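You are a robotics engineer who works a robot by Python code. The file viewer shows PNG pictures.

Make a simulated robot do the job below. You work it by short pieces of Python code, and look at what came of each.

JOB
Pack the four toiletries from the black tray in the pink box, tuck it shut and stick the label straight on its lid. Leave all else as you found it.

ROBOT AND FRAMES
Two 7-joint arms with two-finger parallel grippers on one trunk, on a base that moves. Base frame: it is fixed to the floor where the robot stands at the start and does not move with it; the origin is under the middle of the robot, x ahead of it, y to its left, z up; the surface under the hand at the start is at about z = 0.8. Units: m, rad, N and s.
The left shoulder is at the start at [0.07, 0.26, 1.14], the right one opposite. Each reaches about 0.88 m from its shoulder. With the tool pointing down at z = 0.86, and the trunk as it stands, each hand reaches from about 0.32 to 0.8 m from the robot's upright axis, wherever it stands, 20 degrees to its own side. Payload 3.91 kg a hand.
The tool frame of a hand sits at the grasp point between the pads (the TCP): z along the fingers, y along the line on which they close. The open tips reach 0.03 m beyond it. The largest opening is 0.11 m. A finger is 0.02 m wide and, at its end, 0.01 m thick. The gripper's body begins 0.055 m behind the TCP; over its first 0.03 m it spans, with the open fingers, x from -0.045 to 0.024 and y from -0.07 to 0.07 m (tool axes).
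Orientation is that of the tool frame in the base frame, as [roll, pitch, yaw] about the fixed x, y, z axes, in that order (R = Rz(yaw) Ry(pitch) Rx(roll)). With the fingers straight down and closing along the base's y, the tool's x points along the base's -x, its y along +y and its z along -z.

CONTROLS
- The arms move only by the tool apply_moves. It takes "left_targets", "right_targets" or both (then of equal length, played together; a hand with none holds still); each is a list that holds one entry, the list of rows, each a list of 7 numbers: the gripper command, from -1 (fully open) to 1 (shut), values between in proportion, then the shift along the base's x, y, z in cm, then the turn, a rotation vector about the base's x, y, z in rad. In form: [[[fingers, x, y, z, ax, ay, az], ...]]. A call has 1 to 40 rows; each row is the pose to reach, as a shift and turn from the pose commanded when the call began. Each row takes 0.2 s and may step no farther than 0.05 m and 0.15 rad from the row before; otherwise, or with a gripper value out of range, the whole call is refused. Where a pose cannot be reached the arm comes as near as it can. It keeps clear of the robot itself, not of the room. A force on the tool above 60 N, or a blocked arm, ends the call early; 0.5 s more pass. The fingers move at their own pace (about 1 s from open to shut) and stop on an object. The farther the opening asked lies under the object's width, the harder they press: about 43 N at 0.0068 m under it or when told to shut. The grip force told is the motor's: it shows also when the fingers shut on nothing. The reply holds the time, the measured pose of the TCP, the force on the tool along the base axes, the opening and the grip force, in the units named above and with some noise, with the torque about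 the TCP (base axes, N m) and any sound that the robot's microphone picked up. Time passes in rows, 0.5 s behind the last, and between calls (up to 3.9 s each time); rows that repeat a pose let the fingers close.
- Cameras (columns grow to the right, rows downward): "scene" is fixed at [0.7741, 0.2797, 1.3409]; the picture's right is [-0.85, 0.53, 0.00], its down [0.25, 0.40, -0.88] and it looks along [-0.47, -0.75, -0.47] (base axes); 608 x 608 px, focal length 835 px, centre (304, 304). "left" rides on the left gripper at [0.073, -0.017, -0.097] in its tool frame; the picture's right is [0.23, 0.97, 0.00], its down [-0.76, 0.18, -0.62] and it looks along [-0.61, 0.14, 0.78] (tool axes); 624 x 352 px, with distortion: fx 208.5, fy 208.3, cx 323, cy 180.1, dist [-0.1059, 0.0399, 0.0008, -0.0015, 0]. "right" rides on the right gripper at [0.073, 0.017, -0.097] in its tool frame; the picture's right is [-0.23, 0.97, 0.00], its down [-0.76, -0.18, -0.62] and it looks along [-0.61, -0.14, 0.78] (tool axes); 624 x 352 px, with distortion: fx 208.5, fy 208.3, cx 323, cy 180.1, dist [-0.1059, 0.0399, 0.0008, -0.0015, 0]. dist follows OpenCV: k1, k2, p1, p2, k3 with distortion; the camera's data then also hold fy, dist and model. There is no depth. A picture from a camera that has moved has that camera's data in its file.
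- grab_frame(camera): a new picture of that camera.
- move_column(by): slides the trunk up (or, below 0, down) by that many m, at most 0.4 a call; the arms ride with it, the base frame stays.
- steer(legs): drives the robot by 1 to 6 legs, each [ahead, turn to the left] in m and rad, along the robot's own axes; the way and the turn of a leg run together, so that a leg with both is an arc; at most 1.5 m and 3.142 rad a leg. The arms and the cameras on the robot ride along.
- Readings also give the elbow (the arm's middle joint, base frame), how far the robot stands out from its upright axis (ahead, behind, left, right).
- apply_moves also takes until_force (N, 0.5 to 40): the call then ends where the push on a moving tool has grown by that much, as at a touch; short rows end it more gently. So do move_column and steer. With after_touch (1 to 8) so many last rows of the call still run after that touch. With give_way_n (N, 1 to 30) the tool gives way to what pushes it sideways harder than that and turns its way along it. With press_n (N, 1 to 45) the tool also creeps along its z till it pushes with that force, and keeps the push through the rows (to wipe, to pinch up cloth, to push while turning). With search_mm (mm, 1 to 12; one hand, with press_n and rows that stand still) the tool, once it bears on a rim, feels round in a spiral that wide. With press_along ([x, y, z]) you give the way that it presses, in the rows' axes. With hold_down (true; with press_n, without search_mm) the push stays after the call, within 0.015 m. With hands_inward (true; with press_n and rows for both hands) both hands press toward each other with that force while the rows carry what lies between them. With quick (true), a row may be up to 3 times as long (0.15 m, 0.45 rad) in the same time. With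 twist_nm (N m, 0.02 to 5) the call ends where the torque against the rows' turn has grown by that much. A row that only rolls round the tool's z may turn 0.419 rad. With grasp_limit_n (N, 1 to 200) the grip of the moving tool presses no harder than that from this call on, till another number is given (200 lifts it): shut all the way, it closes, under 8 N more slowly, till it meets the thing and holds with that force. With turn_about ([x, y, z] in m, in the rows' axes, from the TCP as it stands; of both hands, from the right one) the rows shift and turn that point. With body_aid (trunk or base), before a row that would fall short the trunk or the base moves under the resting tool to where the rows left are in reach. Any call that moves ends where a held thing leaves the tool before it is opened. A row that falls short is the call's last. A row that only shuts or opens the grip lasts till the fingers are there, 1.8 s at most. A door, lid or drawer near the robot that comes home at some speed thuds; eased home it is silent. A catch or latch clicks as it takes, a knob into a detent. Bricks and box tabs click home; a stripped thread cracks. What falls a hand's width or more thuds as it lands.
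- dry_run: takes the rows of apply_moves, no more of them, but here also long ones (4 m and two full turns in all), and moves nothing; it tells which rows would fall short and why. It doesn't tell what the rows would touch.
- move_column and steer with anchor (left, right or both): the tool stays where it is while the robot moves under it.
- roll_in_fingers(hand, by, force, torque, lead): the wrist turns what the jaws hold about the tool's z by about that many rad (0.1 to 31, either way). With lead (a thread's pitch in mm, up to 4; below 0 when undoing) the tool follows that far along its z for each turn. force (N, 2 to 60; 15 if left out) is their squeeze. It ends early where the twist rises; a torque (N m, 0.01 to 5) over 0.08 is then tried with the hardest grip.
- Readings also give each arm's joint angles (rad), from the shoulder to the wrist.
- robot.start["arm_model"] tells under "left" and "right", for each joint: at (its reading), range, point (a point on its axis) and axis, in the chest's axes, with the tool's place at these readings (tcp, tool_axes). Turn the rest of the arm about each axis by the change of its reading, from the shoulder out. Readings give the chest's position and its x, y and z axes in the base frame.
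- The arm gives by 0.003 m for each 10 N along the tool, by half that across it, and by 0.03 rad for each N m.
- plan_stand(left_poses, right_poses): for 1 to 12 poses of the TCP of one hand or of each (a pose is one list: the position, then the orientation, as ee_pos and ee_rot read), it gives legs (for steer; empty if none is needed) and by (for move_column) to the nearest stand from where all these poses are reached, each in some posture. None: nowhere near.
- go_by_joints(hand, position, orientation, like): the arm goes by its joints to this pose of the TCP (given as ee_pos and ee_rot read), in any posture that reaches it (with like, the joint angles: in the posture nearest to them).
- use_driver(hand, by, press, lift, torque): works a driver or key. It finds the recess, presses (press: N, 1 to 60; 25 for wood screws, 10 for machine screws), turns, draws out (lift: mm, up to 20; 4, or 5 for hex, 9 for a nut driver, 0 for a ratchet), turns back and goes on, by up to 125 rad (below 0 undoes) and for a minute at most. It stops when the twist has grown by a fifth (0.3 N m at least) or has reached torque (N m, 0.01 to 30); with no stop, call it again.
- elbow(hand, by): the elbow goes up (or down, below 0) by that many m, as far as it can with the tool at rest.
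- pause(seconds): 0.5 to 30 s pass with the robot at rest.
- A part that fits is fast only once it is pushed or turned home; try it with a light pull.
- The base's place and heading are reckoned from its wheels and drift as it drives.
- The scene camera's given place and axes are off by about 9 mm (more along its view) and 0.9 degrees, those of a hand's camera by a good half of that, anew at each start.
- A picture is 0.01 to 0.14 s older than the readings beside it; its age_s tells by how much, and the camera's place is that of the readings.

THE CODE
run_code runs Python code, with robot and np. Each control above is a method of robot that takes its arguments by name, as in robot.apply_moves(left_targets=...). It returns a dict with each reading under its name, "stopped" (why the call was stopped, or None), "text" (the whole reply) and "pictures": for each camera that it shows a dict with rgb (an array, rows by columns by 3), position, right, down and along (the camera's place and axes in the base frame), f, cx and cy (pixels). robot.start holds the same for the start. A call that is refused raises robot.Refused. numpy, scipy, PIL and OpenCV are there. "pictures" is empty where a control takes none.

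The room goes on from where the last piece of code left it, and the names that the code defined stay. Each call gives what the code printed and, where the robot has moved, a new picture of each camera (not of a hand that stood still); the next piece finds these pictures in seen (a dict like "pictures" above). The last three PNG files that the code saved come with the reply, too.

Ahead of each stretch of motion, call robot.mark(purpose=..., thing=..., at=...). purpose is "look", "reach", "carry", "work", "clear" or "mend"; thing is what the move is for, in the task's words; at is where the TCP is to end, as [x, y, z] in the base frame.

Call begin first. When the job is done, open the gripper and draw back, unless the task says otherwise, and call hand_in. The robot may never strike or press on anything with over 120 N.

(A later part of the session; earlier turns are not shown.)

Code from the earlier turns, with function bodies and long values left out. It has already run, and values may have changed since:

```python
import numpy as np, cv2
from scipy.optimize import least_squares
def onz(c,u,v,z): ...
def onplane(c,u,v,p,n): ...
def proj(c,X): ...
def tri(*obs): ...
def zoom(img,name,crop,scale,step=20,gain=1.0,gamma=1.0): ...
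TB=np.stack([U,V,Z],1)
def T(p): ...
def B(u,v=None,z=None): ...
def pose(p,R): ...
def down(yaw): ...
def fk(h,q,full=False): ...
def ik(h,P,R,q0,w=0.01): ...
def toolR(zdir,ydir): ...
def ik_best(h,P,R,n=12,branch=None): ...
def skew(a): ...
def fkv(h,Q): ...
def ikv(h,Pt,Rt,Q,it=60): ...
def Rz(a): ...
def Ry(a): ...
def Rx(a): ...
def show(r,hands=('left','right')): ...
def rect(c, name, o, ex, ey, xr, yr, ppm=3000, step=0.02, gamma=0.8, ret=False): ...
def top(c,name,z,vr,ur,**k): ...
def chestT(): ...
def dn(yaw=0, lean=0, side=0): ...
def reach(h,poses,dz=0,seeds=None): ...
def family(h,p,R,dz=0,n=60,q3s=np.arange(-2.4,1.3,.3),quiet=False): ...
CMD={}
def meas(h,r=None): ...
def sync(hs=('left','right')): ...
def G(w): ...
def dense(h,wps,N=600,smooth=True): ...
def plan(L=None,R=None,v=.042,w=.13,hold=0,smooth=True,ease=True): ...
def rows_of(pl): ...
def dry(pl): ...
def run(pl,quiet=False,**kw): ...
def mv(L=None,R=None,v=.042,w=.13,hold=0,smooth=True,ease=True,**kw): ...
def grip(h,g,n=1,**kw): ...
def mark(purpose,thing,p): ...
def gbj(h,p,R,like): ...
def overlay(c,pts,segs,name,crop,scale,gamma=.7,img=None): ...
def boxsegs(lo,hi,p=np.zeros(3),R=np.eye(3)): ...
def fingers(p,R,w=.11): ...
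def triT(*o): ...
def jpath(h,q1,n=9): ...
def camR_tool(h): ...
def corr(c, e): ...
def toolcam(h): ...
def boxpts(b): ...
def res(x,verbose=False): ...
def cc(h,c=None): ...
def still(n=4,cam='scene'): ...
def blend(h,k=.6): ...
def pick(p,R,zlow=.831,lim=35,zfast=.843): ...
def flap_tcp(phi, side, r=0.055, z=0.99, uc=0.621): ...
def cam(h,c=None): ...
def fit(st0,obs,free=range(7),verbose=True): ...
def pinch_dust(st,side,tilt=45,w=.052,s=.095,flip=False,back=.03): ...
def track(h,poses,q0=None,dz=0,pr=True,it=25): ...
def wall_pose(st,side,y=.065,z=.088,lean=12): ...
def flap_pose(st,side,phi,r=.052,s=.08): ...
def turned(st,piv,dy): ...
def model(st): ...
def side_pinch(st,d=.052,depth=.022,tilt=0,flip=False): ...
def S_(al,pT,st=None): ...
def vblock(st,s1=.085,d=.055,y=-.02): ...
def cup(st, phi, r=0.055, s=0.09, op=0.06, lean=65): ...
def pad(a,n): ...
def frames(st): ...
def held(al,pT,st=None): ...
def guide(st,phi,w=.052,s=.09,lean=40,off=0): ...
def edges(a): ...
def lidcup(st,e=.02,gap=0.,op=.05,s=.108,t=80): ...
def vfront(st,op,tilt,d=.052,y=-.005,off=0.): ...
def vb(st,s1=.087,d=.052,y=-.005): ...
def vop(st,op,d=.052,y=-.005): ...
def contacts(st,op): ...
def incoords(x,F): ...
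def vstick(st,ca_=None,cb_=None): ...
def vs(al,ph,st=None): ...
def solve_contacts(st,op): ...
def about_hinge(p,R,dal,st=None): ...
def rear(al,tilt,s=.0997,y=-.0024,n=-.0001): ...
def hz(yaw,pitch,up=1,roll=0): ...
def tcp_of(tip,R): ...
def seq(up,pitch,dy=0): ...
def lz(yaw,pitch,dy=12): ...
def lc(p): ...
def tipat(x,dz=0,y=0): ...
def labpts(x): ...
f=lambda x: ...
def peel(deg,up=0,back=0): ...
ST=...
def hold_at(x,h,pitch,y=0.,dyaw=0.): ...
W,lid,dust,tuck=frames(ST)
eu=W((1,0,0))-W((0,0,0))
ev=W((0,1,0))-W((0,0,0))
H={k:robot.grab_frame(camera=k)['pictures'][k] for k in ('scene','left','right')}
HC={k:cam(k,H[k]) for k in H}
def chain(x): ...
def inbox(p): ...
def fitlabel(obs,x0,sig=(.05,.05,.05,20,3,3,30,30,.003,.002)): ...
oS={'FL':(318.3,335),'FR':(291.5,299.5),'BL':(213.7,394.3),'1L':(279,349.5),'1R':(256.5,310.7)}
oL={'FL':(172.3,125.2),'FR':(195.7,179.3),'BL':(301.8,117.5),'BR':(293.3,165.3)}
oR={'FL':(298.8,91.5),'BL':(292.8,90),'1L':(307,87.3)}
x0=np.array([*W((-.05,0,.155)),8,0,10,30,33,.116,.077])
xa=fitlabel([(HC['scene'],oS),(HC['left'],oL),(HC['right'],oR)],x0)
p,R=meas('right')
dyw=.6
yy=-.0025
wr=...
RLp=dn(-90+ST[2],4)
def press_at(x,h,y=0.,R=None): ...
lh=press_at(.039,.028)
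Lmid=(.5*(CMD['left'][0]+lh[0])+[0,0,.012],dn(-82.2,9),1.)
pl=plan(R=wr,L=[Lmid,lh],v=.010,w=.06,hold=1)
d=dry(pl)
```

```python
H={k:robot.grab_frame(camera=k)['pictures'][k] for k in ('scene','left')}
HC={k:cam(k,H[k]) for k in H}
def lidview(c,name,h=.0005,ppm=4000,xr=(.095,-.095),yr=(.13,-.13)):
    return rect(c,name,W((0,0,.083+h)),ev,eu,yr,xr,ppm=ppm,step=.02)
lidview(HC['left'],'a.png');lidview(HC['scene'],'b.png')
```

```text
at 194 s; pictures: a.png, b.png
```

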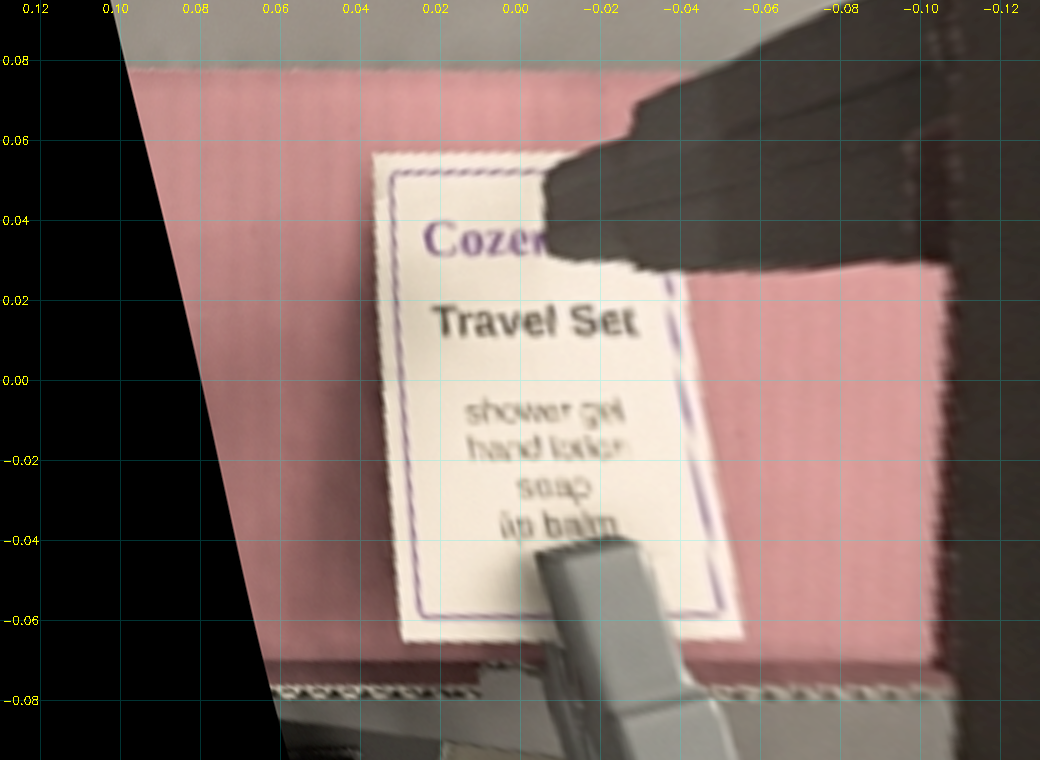

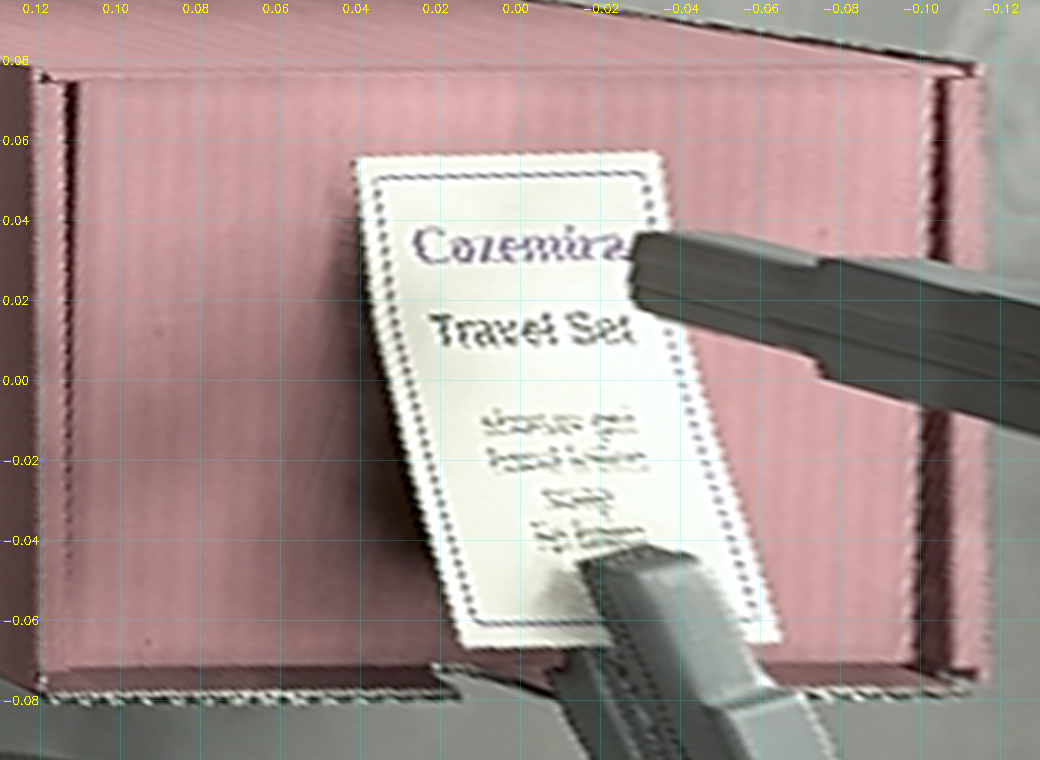

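```python
lp=press_at(.040,.0035)
mark('work','label',press_at(.040,0)[0])
r=mv(L=[lp],v=.012,quiet=True)
r=grip('left',1.,5,press_n=6,hold_down=True)
p,R=meas('left');print('left tip',inbox(p+R@[0,0,.03]),r['right_contact_force']);print(r['text'][-400:])
```

```text
t 196.7 stopped: None
  left T [ 0.5711 -0.1644  0.9142] rot [3.141, 0.068, 1.361] F [-1.3  0.8  5.3] tq [0.05, 0.05, 0.04] open 0.0 gf 25.1 q [ 1.53 -0.04 -1.91  1.27 -1.17  0.08  1.28]
  > left joints allow a turn about the tool's z of: [4.712, -1.745]
   err left [-2.9 -1.5 -2.2] 0.003
left tip [ 0.0369 -0.001   0.0013] [1.6, 0.7, -0.5]
 -1.251, 1.892, 1.145, -0.393, 1.44]
right_elbow: [0.0177, -0.5456, 0.903]
left joints allow a turn about the tool's z of: [4.712, -1.745]
trunk travel left (down, up): [-0.791, 0.149]
robot x, y, heading: [-0.0525, -0.2584, -0.152]
stands out: [0.595, 0.284, 0.323, 0.344]
chest position: [-0.0485, -0.258, 1.2813]
chest axes: [[0.9879, -0.155, 0.0004], [0.155, 0.9879, 0.0], [-0.0003, 0.0001, 1.0]]
at 197 s; pictures: scene, left
```

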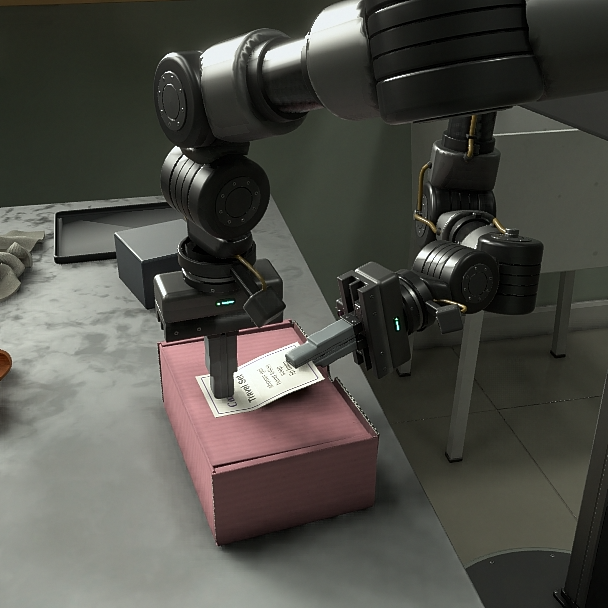

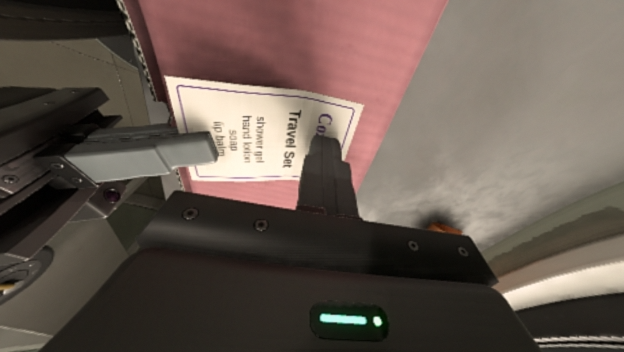

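```python
mark('work','label',press_at(.040,0)[0])
r=grip('left',1.,3,press_n=10)
p,R=meas('left');print('left tip',inbox(p+R@[0,0,.03]))
sync(('left',))
l2=press_at(.002,.020)
mark('reach','label',l2[0])
r=mv(L=[press_at(.036,.012),l2],v=.018)
H={k:robot.grab_frame(camera=k)['pictures'][k] for k in ('scene','left')}
HC={k:cam(k,H[k]) for k in H}
lidview(HC['scene'],'b.png')
```

```text
t 197.5 stopped: None
  left T [ 0.5712 -0.1645  0.9141] rot [-3.139, 0.067, 1.362] F [-4.5  1.2  9.8] tq [0.18, 0.06, 0.04] open 0.0 gf 25.3 q [ 1.53 -0.05 -1.91  1.26 -1.17  0.08  1.28]
  > left joints allow a turn about the tool's z of: [4.712, -1.745]
   err left [-2.8 -1.6 -2.3] 0.004
left tip [ 0.037  -0.0011  0.0012]
t 198.9 stopped: None
  left T [ 0.5377 -0.1681  0.9285] rot [3.137, 0.069, 1.369] F [-0.1 -0.3  0.1] tq [-0.01, -0.01, -0.02] open 0.0 gf 25.7 q [ 1.54  0.   -1.86  1.47 -1.21  0.01  1.42]
  > left joints allow a turn about the tool's z of: [4.712, -1.571]
   err left [ 1.4  0.1 -4.4] 0.008
at 199 s; pictures: scene, left, b.png
```

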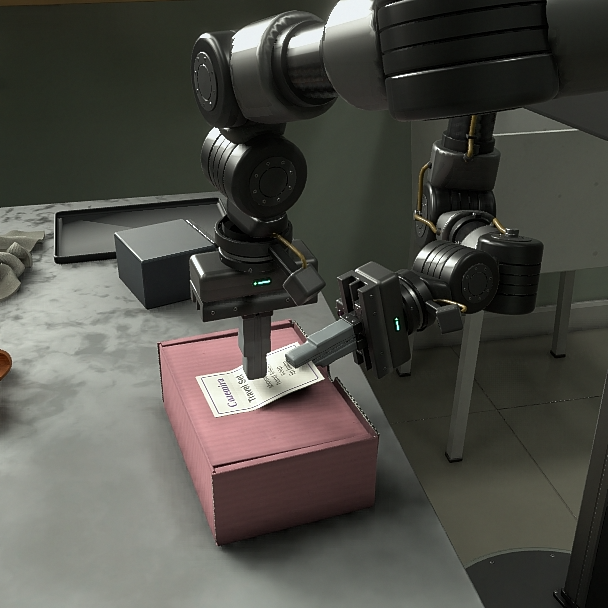

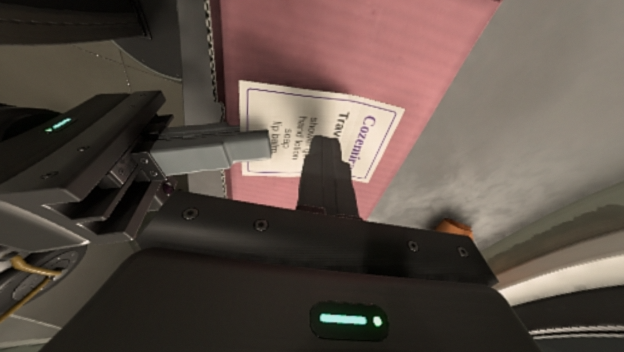

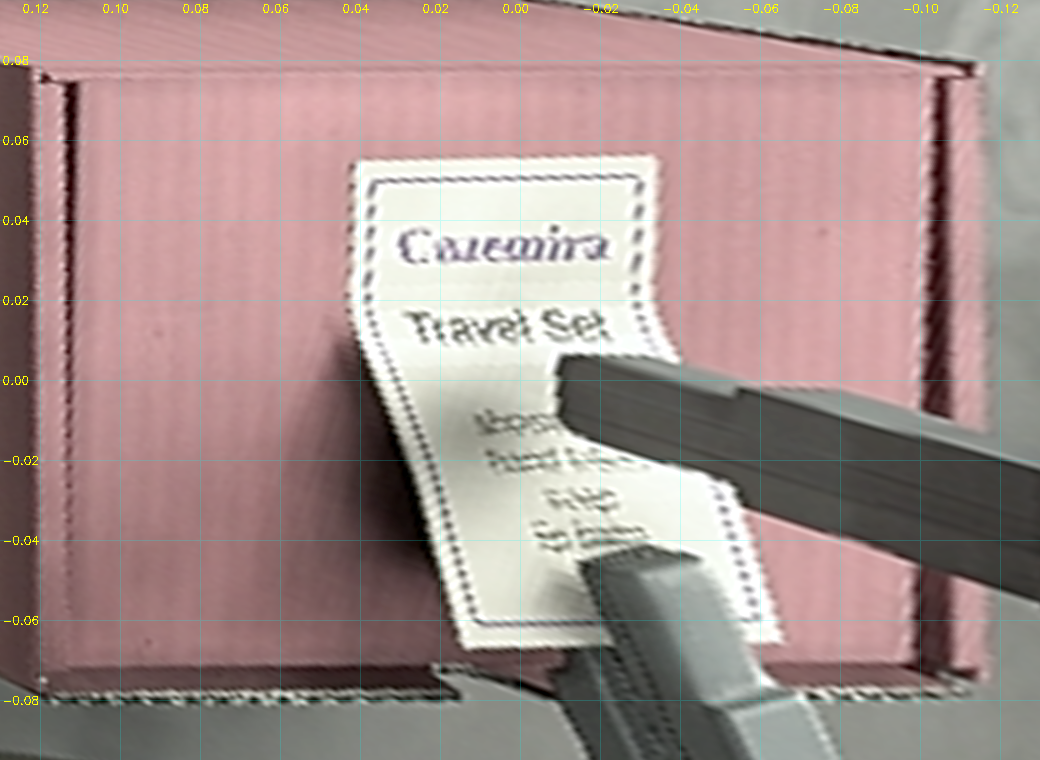

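```python
sync(('left',))
go=G(.009)
w1=hold_at(-.0355,.0175,12,yy,dyw);w2=hold_at(-.05,.019,12,yy,dyw);w3=hold_at(-.088,.024,12,yy-.004,dyw)
pl={'right':[(w1[0],w1[1],go)]*2}
pl2=plan(R=[(w2[0],w2[1],go),(w3[0],w3[1],go)],v=.012)
pl['right']+=pl2['right'];d=dry(pl);assert 'every row' in d['text']
mark('clear','label',w3[0])
r=run(pl,until_force=4)
```

```text
dry 9 rows: every row is in reach
t 201.9 stopped: None
  right T [ 0.4205 -0.2004  0.9135] rot [1.773, -0.041, 1.576] F [-1.3 -0.5 -0.8] tq [-0.03, -0.01, -0.02] open 0.0079 gf 0.0 q [-0.07  0.11 -1.28  2.01  1.18 -0.3   1.3 ]
  > right joints allow a turn about the tool's z of: [1.745, -4.363]
   err right [-0.4 -0.7  0.4] 0.004
at 202 s; pictures: scene, right
```

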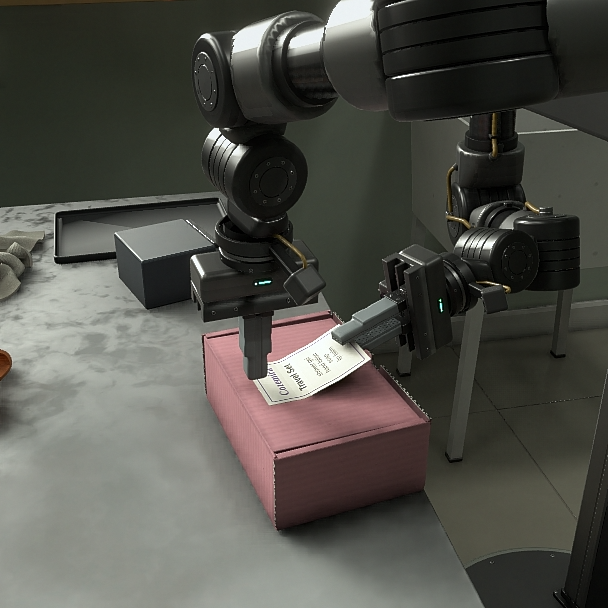

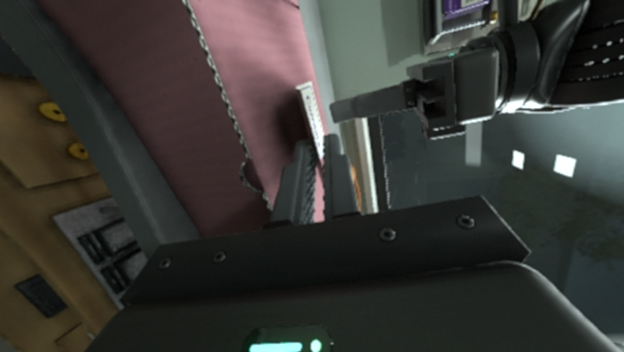

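```python
H={k:robot.grab_frame(camera=k)['pictures'][k] for k in ('scene','left','right')}
HC={k:cam(k,H[k]) for k in H}
zoom(H['scene']['rgb'],'a.png',(245,290,405,420),6,10,gamma=.9)
zoom(H['left']['rgb'],'b.png',(100,50,360,220),4,10,gamma=.9)
zoom(H['right']['rgb'],'c.png',(265,70,365,230),6,10,gamma=.7)
print(r['text'])
```

```text
time_s: 201.9
left_ee_pos: [0.448, -0.3409, 0.9282]
left_ee_rot: [3.139, 0.069, 1.369]
left_contact_force: [0.5, 0.2, -0.3]
left_torque: [0.01, 0.0, 0.01]
left_opening: 0.0
left_gripper_force: 25.4
left_joint angles: [1.543, 0.005, -1.859, 1.468, -1.213, 0.01, 1.422]
left_elbow: [0.4299, -0.0995, 1.2639]
right_ee_pos: [0.3272, -0.3316, 0.9135]
right_ee_rot: [1.773, -0.041, 1.576]
right_contact_force: [-1.4, 0.0, -0.8]
right_torque: [-0.03, -0.01, -0.02]
right_opening: 0.0079
right_gripper_force: 0.0
right_joint angles: [-0.07, 0.112, -1.276, 2.012, 1.18, -0.302, 1.302]
right_elbow: [-0.0387, -0.5365, 0.902]
right joints allow a turn about the tool's z of: [1.745, -4.363]
trunk travel left (down, up): [-0.791, 0.149]
robot x, y, heading: [-0.0525, -0.2584, -0.152]
stands out: [0.56, 0.284, 0.323, 0.346]
chest position: [-0.0472, -0.2581, 1.2798]
chest axes: [[0.9879, -0.155, 0.0001], [0.155, 0.9879, 0.0], [-0.0001, 0.0, 1.0]]
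at 202 s; pictures: a.png, b.png, c.png
```

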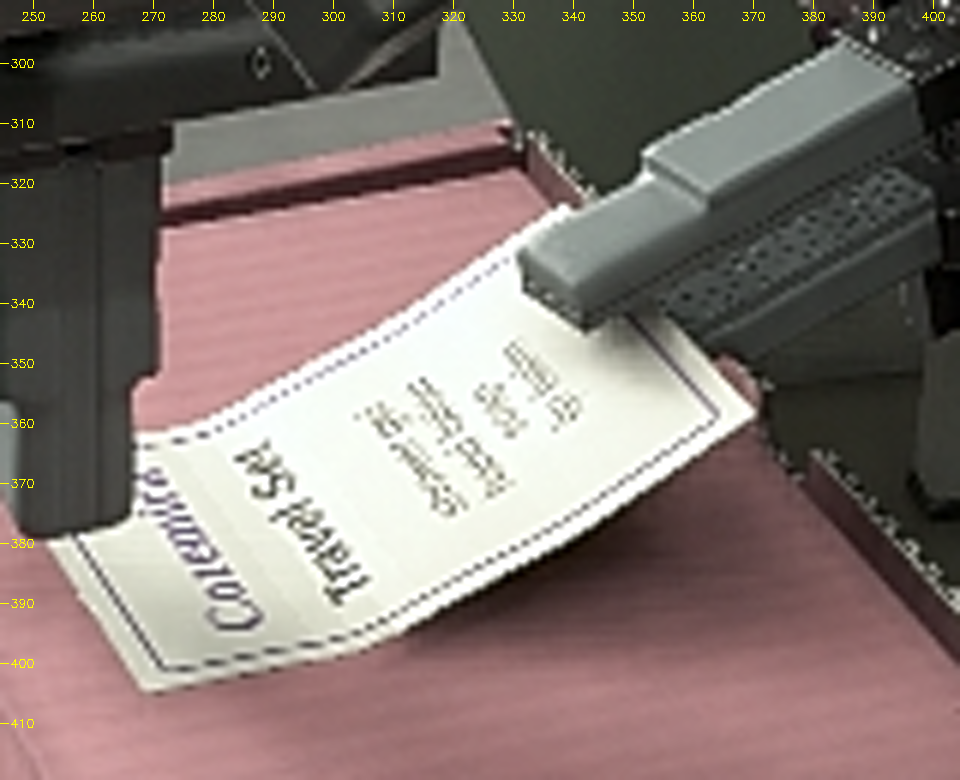

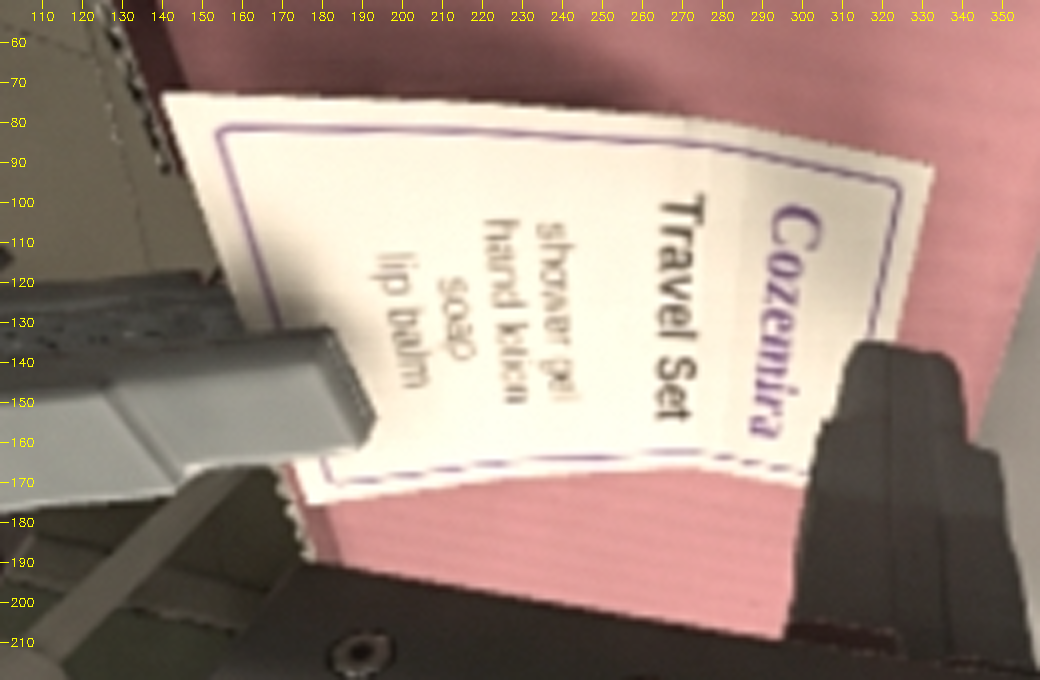

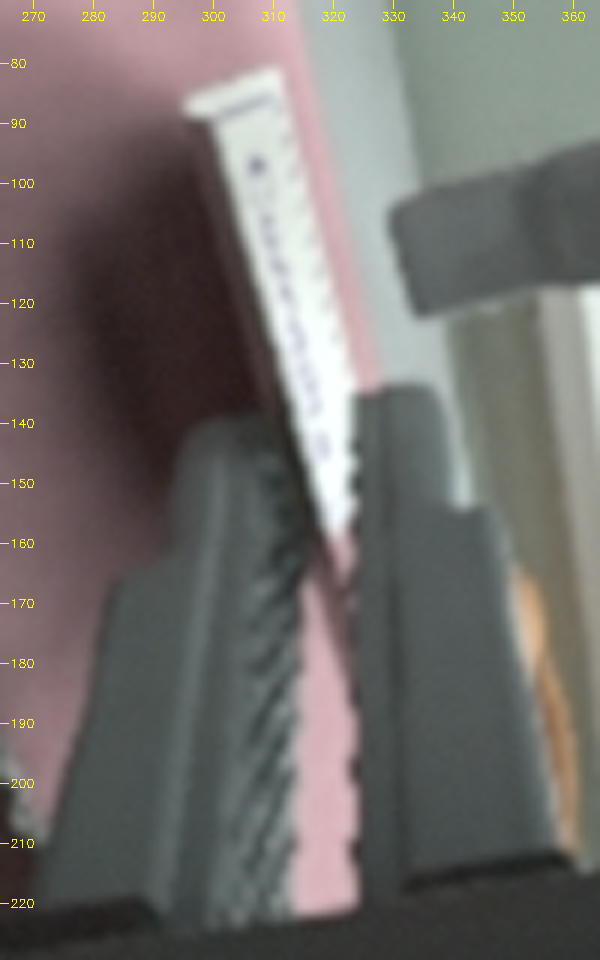

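```python
zoom(H['scene']['rgb'],'a.png',(190,300,445,545),4,10,gamma=.8)
oS={'FL':(370.5,357.5),'FR':(338.5,323),'BL':(268.7,404.5),'2L':(306.5,397.7),'2R':(275,360.5)}
oL={'FL':(140,72.3),'FR':(176.5,175.5),'BL':(333,91.3),'2L':(279,78.7),'2R':(274.5,166.3)}
oR={'FL':(295.3,87),'BL':(310.5,81)}
def fitlabel2(obs,x0,sig=(.05,.05,.05,20,2,30,30,30,.001,.001)):
    def f(x):
        P=chain(x);return np.r_[np.concatenate([(proj(c,np.array([P[k] for k in ob])@TB.T)-np.array(list(ob.values()))).ravel() for c,ob in obs]),(x-x0)/sig]
    s=least_squares(f,x0,x_scale=[.001]*3+[1]*5+[.001]*2);print(s.x.round(4),s.fun.round(1))
    return s.x
x0=np.array([.43,-.185,.91,8,0,20,20,-2,.1135,.0765])
xb=fitlabel2([(HC['scene'],oS),(HC['left'],oL),(HC['right'],oR)],x0)
xl=fitlabel2([(HC['left'],oL),(HC['right'],oR)],x0)
p,R=meas('right')
for x in (xb,xl):
    P=chain(x)
    for n in 'F12B':
        m=(P[n+'L']+P[n+'R'])/2;print(n,inbox(m),'tool',(R.T@(m-p)).round(4))
```

```text
[ 0.4305 -0.1918  0.9095 10.5695 -0.7591 22.5991 22.5991 -5.1767  0.1147  0.0768] [-1.2  0.9 -1.  -0.2 -1.3 -1.1 -2.7  0.2  1.2 -1.4  0.  -1.9  0.3 -0.6  0.  -1.1 -1.2 -0.9 -1.5 -0.7  1.4  2.3 -0.5 -0.4  0.  -0.1 -0.   0.1 -0.4  0.1  0.1
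 -0.1  1.2  0.3]
[ 0.4309 -0.1915  0.9098 10.4762 -1.2618 22.0848 22.0847 -4.9905  0.1144  0.0765] [ 0.9 -2.   0.2 -0.4  0.6 -0.4 -0.6 -0.1 -1.4  0.3  1.6  1.9  0.2 -0.3  0.  -0.1 -0.   0.1 -0.6  0.1  0.1 -0.1  0.9  0. ]
F [-0.1061 -0.0066  0.0265] tool [ 0.0045 -0.0016  0.0129]
1 [-0.0708 -0.0052  0.0118] tool [-0.0022 -0.0088  0.0499]
2 [-0.0355 -0.0038 -0.0029] tool [-0.0089 -0.0159  0.0868]
B [ 0.0025 -0.002   0.0006] tool [-0.0151 -0.0048  0.1229]
F [-0.1057 -0.0063  0.0268] tool [ 0.0047 -0.0013  0.0133]
1 [-0.0704 -0.0051  0.0124] tool [-0.0022 -0.0081  0.0502]
2 [-0.0351 -0.0038 -0.0019] tool [-0.009  -0.0149  0.0871]
B [ 0.0029 -0.0021  0.0014] tool [-0.0152 -0.0038  0.123 ]
at 202 s; pictures: a.png
```

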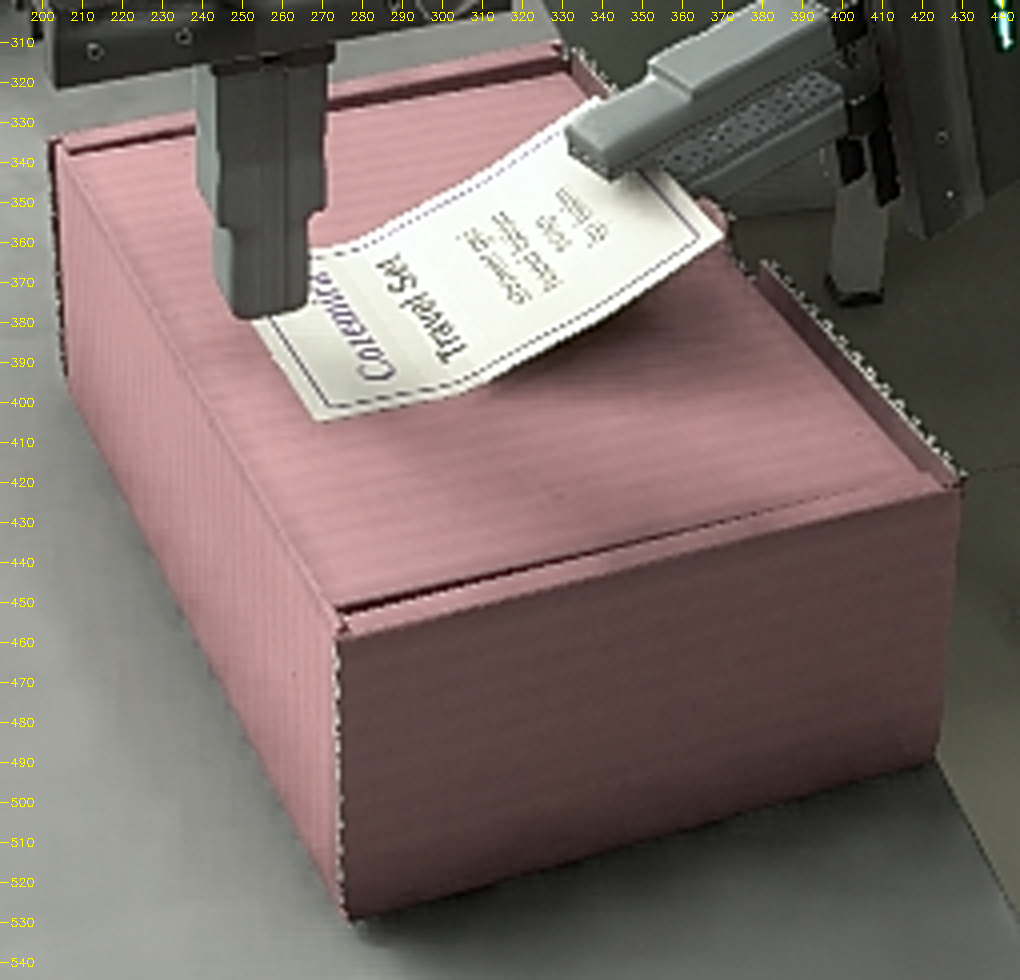

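```python
ST0=ST.copy()
ST=fit(S_(-1.5,90),[(HC['scene'],{'BLt':(273.5,459),'BLb':(276.5,529.5),'FLb':(423,488.5),'BRt':(202,334.5),'BRb':(206,393.5),'FRt':(332,309),'FLt':(430,422)})],free=(0,1,2))
print('from the first place',ST[:2]-[.5445,-.2014])
P=chain(xl);m=(P['2L']+P['2R']+P['BL']+P['BR'])/4
ST[0]+=.0005;ST[1]-=.002
W,lid,dust,tuck=frames(ST);eu=W((1,0,0))-W((0,0,0));ev=W((0,1,0))-W((0,0,0))
print(inbox(m),{k:inbox(v) for k,v in P.items()})
p,R=meas('right');print('right tip',inbox(p+R@[0,0,.03]))
lp=press_at(inbox(m)[0]+.001,.004,inbox(m)[1])
mark('mend','label',lp[0])
r=mv(L=[(lp[0]+[0.003,0,.006],lp[1],1.),lp],v=.012,quiet=True)
r=grip('left',1.,4,press_n=10,hold_down=True)
p,R=meas('left');print('left tip',inbox(p+R@[0,0,.03]),r['right_contact_force'])
```

```text
{'BLt': [0.6, -0.1], 'BLb': [-1.1, 0.4], 'FLb': [0.7, 1.2], 'BRt': [0.4, -2.1], 'BRb': [0.4, 0.5], 'FRt': [-1.6, -0.3], 'FLt': [-0.3, -0.7]}
u,v,yaw,alpha,phiL,phiR,phiT [ 0.482  -0.181   9.4437 -1.5    90.     90.     90.    ]
from the first place [-0.0625  0.0204]
[ 0.0373  0.0011 -0.0002] {'FL': array([-0.053 ,  0.0383,  0.0259]), 'FR': array([-0.0516, -0.0382,  0.0276]), '1L': array([-0.0177,  0.0386,  0.0116]), '1R': array([-0.0163, -0.0379,  0.0133]), '2L': array([ 0.0176,  0.0389, -0.0027]), '2R': array([ 0.019 , -0.0375, -0.001 ]), 'BL': array([0.0556, 0.0397, 0.0006]), 'BR': array([ 0.057 , -0.0368,  0.0023])}
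right tip [-0.0352 -0.0013  0.0245]
t 204.1 stopped: None
  left T [ 0.5198 -0.1733  0.9145] rot [3.136, 0.066, 1.362] F [ 0.1  1.6 10.5] tq [0.16, -0.04, -0.01] open 0.0 gf 24.7 q [ 1.51  0.   -1.86  1.51 -1.21 -0.04  1.46]
  > left joints allow a turn about the tool's z of: [4.712, -1.571]
   err left [ 0.   0.2 -2.4] 0.007
left tip [0.0385 0.0014 0.0016] [-0.2, -0.4, 0.1]
at 204 s; pictures: scene, left
```

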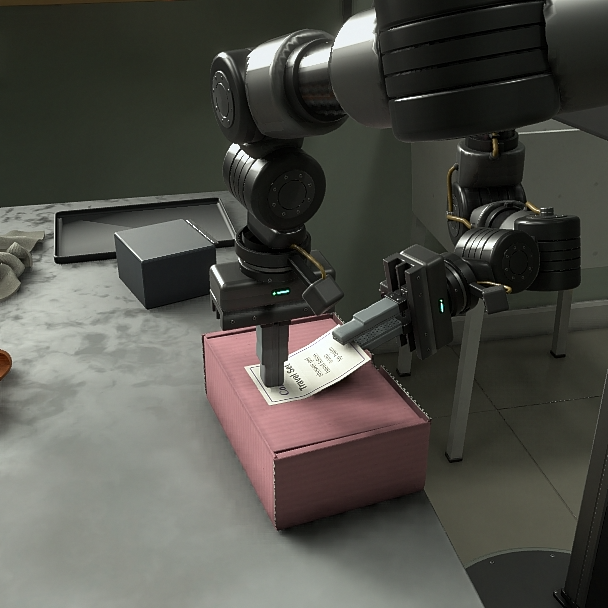

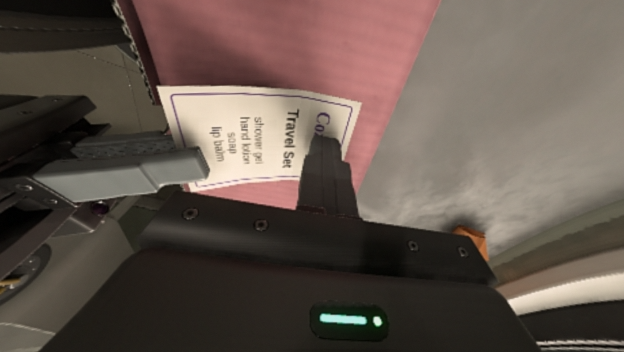

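```python
pr,Rr_=CMD['right']
w=(pr-eu*.024+[0,0,-.002],Rr_,go)
pl=plan(R=[w],v=.004,hold=1);d=dry(pl);assert 'every row' in d['text']
mark('mend','label',w[0])
r=run(pl,until_force=6);print(r['left_contact_force'])
```

```text
dry 9 rows: every row is in reach
t 206.4 stopped: None
  right T [ 0.398  -0.2052  0.9099] rot [1.773, -0.041, 1.576] F [-0.9  0.2 -0.5] tq [0.02, -0.02, 0.01] open 0.0079 gf 0.0 q [-0.12  0.12 -1.3   2.03  1.19 -0.25  1.29]
  > right joints allow a turn about the tool's z of: [1.745, -4.189]
   err right [ 0.7 -1.5 -1.2] 0.004
[0.3, 1.7, 9.4]
at 206 s; pictures: scene, right
```

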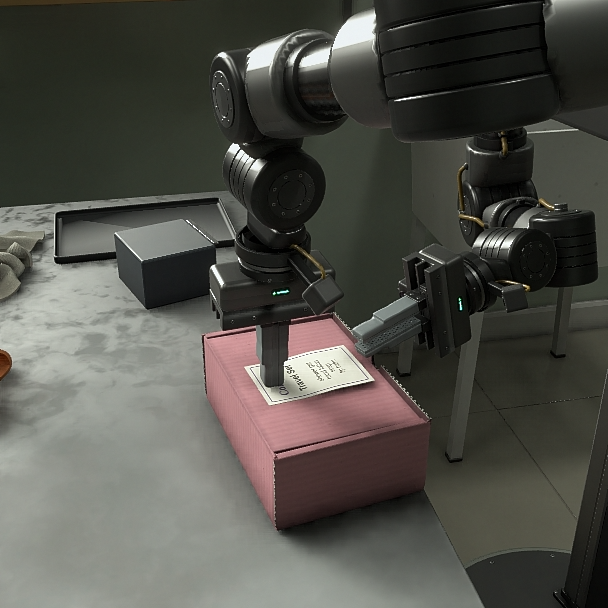

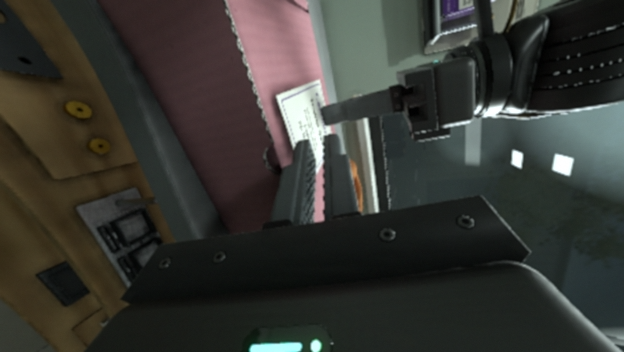

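```python
def rp(x,y,h,pitch=12,dy=12):
    R=lz(ST[2]-1,pitch,dy);return (tcp_of(W((x,y,.083+h)),R),R,go)
p,R=meas('right');print(inbox(p+R@[0,0,.03]))
a=[rp(-.088,.008,.018),rp(-.096,.018,.0),rp(-.093,.023,-.026)]
end=(a[-1][0]+[.068,0,0],a[-1][1],go)
dry(plan(R=a+[end],v=.015))
track('right',[q[:2] for q in a+[end]]);
```

```text
[-0.0582 -0.0023  0.0209]
dry 12 rows: every row is in reach
   [ 0.367 -0.2    0.907] [-0.33  0.04 -1.14  2.03  0.97 -0.13  1.22] err 0.000 mg 0.44 elb [ 0.05 -0.51  0.92]
   [ 0.357 -0.191  0.889] [-0.37  0.01 -1.1   1.96  0.92 -0.07  1.26] err 0.000 mg 0.42 elb [ 0.04 -0.5   0.92]
   [ 0.359 -0.186  0.863] [-0.36  0.01 -1.07  1.86  0.89 -0.03  1.34] err 0.000 mg 0.41 elb [ 0.04 -0.5   0.92]
   [ 0.427 -0.186  0.863] [-0.22  0.02 -1.01  1.82  0.86 -0.16  1.4 ] err 0.000 mg 0.42 elb [ 0.09 -0.49  0.91]
at 207 s; pictures: scene
```

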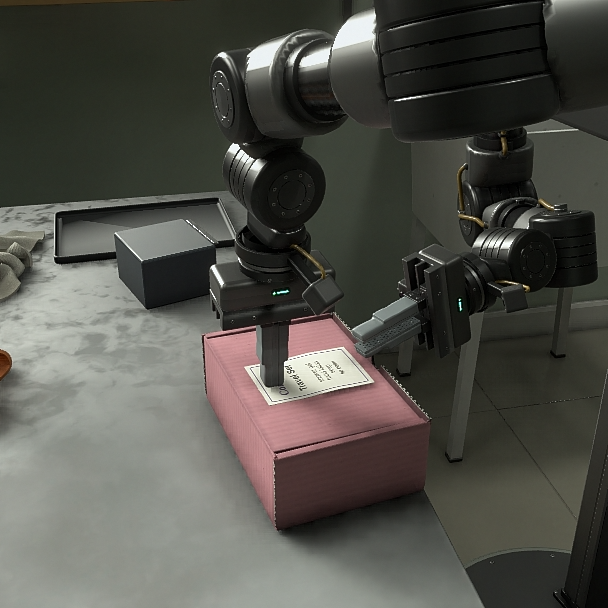

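```python
CMD['left']=(CMD['left'][0]-[0,0,.0054],CMD['left'][1])
lup=(CMD['left'][0]+[0,0,.018],RLp,1.)
lh=(np.array([.540,-.181,.883+.02+.03]),RLp,1.)
mark('mend','pink box',end[0])
r=mv(R=a,L=[lup,lh],v=.02,quiet=True);assert not r['stopped']
r=mv(R=[end],v=.012,until_force=7)
p,R=meas('left');print(p+R@[0,0,.03])
```

```text
t 211.3 stopped: None
  right T [ 0.4268 -0.1876  0.8637] rot [1.773, -0.041, 1.576] F [-0.7 -0.4 -0.3] tq [0.0, -0.01, 0.01] open 0.0079 gf 0.3 q [-0.07  0.09 -1.24  1.8   1.09 -0.23  1.48]
  > right joints allow a turn about the tool's z of: [1.571, -4.538]
   err right [-0.7 -1.7  0.6] 0.004
[ 0.5408 -0.1822  0.9009]
at 211 s; pictures: scene, right, left
```

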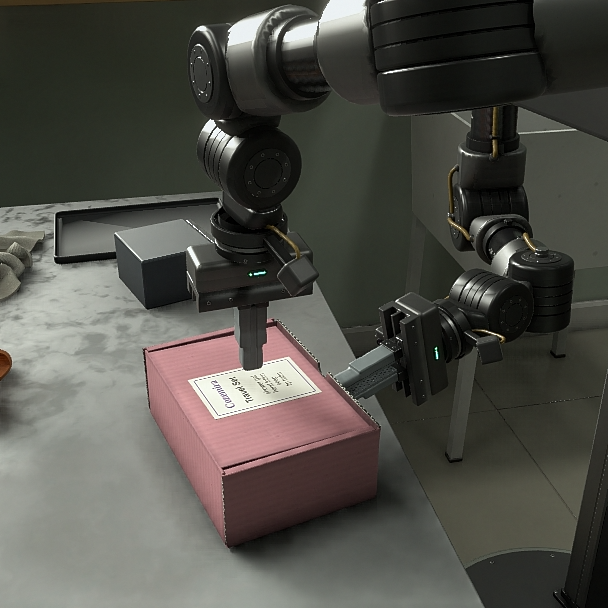

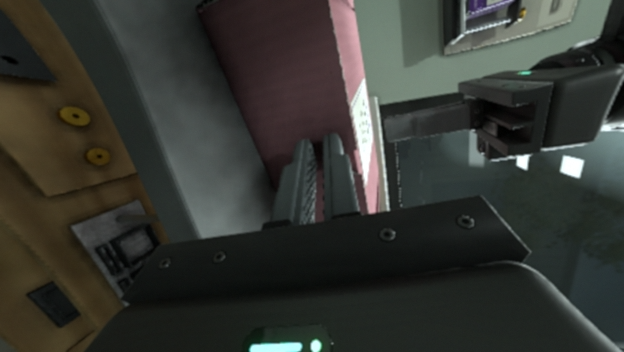

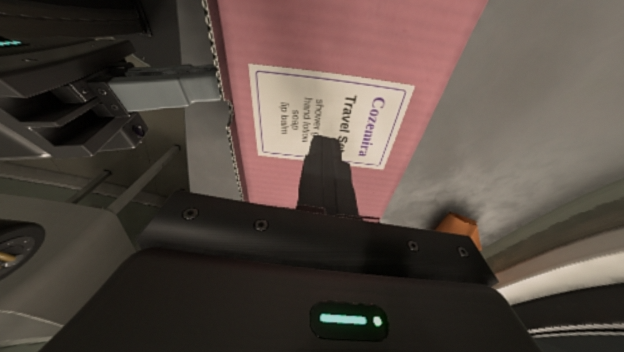

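```python
H={k:robot.grab_frame(camera=k)['pictures'][k] for k in ('scene','left')}
HC={k:cam(k,H[k]) for k in H}
zoom(H['scene']['rgb'],'a.png',(135,305,395,560),4,10,gamma=.8)
top(HC['left'],'b.png',.8835,(-.32,-.04),(.44,.64),ppm=3700,step=.02)
```

```text
at 211 s; pictures: a.png, b.png
```

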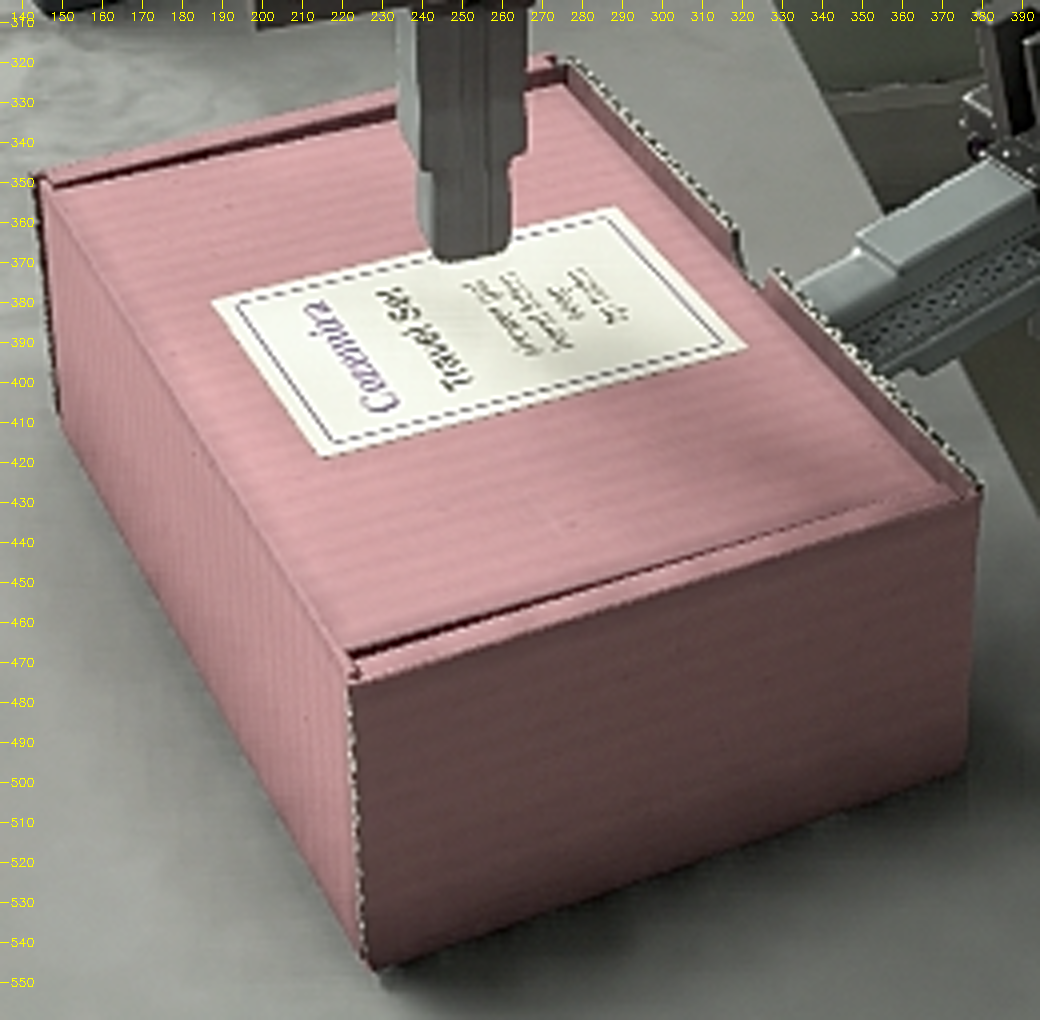

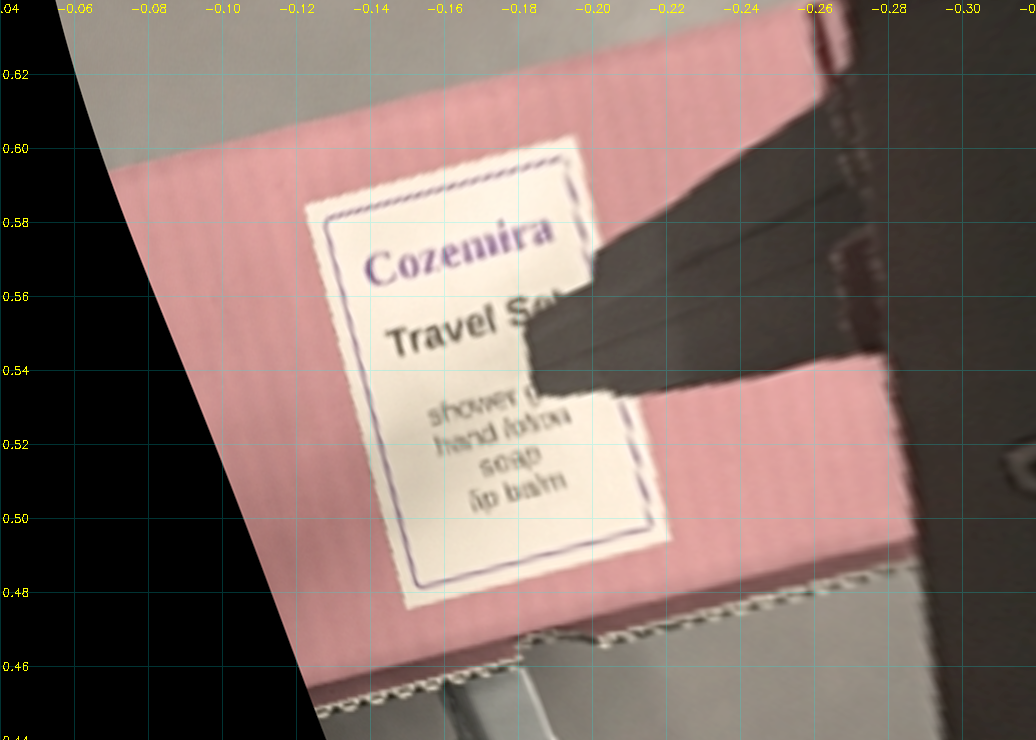

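```python
ST=fit(S_(-1.5,90),[(HC['scene'],{'BLt':(222,475.5),'BLb':(226,547),'FLb':(376,496),'BRt':(143,348.5),'BRb':(148.5,408),'FRt':(276,318.5),'FLt':(379.5,429)})],free=(0,1,2))
print('from the first place',ST[:2]-[.5445,-.2014])
ST[:3]=[.5388,-.1733,14.0]
W,lid,dust,tuck=frames(ST);eu=W((1,0,0))-W((0,0,0));ev=W((0,1,0))-W((0,0,0))
print(inbox([.5393,-.1722,.883]))
RLp=dn(-90+ST[2],3)
pr,Rr_=CMD['right'];Rf=lz(12,10)
wr=[(pr+[-.022,-.012,.006],Rr_,go),(pr+[-.045,-.07,.045],Rf,go),(pr+[-.05,-.19,.11],Rf,-1.)]
lm=press_at(.001,.004,.001)
pl=plan(R=wr,L=[lm],v=.04);d=dry(pl);assert 'every row' in d['text']
mark('work','label',press_at(.001,0,.001)[0])
r=run(pl)
r=grip('left',1.,5,press_n=10)
p,R=meas('left');print('left tip',inbox(p+R@[0,0,.03]))
```

```text
{'BLt': [0.3, 0.0], 'BLb': [0.3, 0.6], 'FLb': [-0.6, 1.5], 'BRt': [0.4, -2.4], 'BRb': [1.3, 0.9], 'FRt': [-1.9, -2.1], 'FLt': [-0.4, -0.4]}
u,v,yaw,alpha,phiL,phiR,phiT [ 0.5397 -0.1718 13.9078 -1.5    90.     90.     90.    ]
from the first place [-0.0048  0.0296]
[ 0.0008  0.0009 -0.    ]
dry 8 rows: every row is in reach
t 213.5 stopped: None
  left T [ 0.5395 -0.1692  0.9172] rot [-3.14, 0.057, 1.46] F [-0.1  0.3  0.1] tq [-0.01, 0.01, -0.02] open 0.0 gf 25.4 q [ 1.51 -0.01 -1.85  1.42 -1.23 -0.01  1.48]
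  right T [ 0.3776 -0.3758  0.9744] rot [1.742, -0.037, 1.638] F [-0.1  0.2  0.5] tq [-0.02, -0.01, -0.03] open 0.11 gf 0.1 q [-0.58  0.47 -0.78  2.51  0.69 -0.26  1.38]
  > left joints allow a turn about the tool's z of: [4.887, -1.571]
  > right joints allow a turn about the tool's z of: [1.571, -4.363]
   err left [0.3 1.4 0.2] 0.009
   err right [0.1 0.1 1.3] 0.002
t 214.6 stopped: None
  left T [ 0.5383 -0.1707  0.9123] rot [-3.14, 0.053, 1.461] F [-2.8  0.8 10.9] tq [0.12, 0.05, 0.02] open 0.0 gf 25.4 q [ 1.5  -0.02 -1.86  1.41 -1.23 -0.02  1.48]
  > left joints allow a turn about the tool's z of: [4.887, -1.571]
   err left [-0.8 -0.1 -4.7] 0.007
left tip [ 0.0001  0.0011 -0.0007]
at 215 s; pictures: scene, right, left
```

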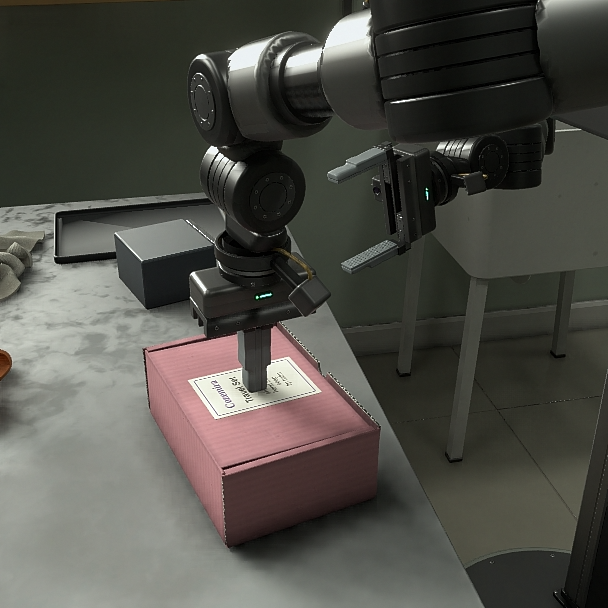

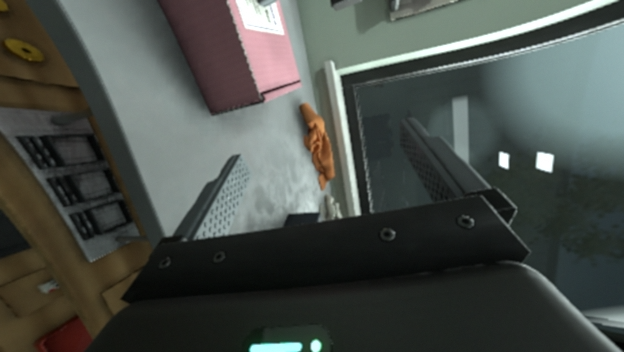

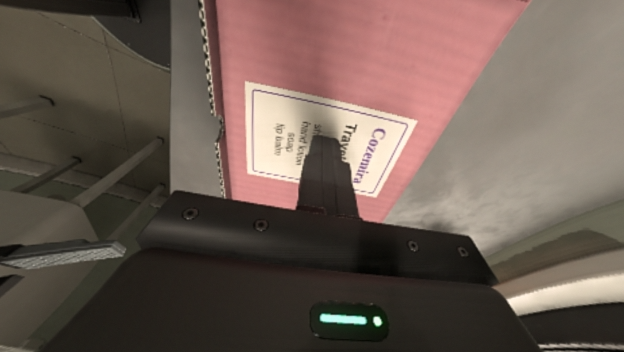

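```python
p,R=meas('left');CMD['left']=(p-[0,0,.003],CMD['left'][1])
mark('work','label',press_at(-.038,-.002,.001)[0])
r=mv(L=[press_at(-.001,.006,.001),press_at(-.02,.010,.001),press_at(-.038,.002,.001)],v=.014,quiet=True)
r=grip('left',1.,5,press_n=10)
p,R=meas('left');print('left tip',inbox(p+R@[0,0,.03]))
```

```text
t 217.4 stopped: None
  left T [ 0.5032 -0.1796  0.911 ] rot [3.139, 0.058, 1.461] F [-2.   1.  10.4] tq [0.15, -0.04, 0.0] open 0.0 gf 25.0 q [ 1.52 -0.01 -1.89  1.58 -1.2  -0.06  1.63]
  > left joints allow a turn about the tool's z of: [4.887, -1.396]
   err left [ 1.9  0.4 -4. ] 0.009
left tip [-0.036   0.0008 -0.0019]
at 217 s; pictures: scene, left
```

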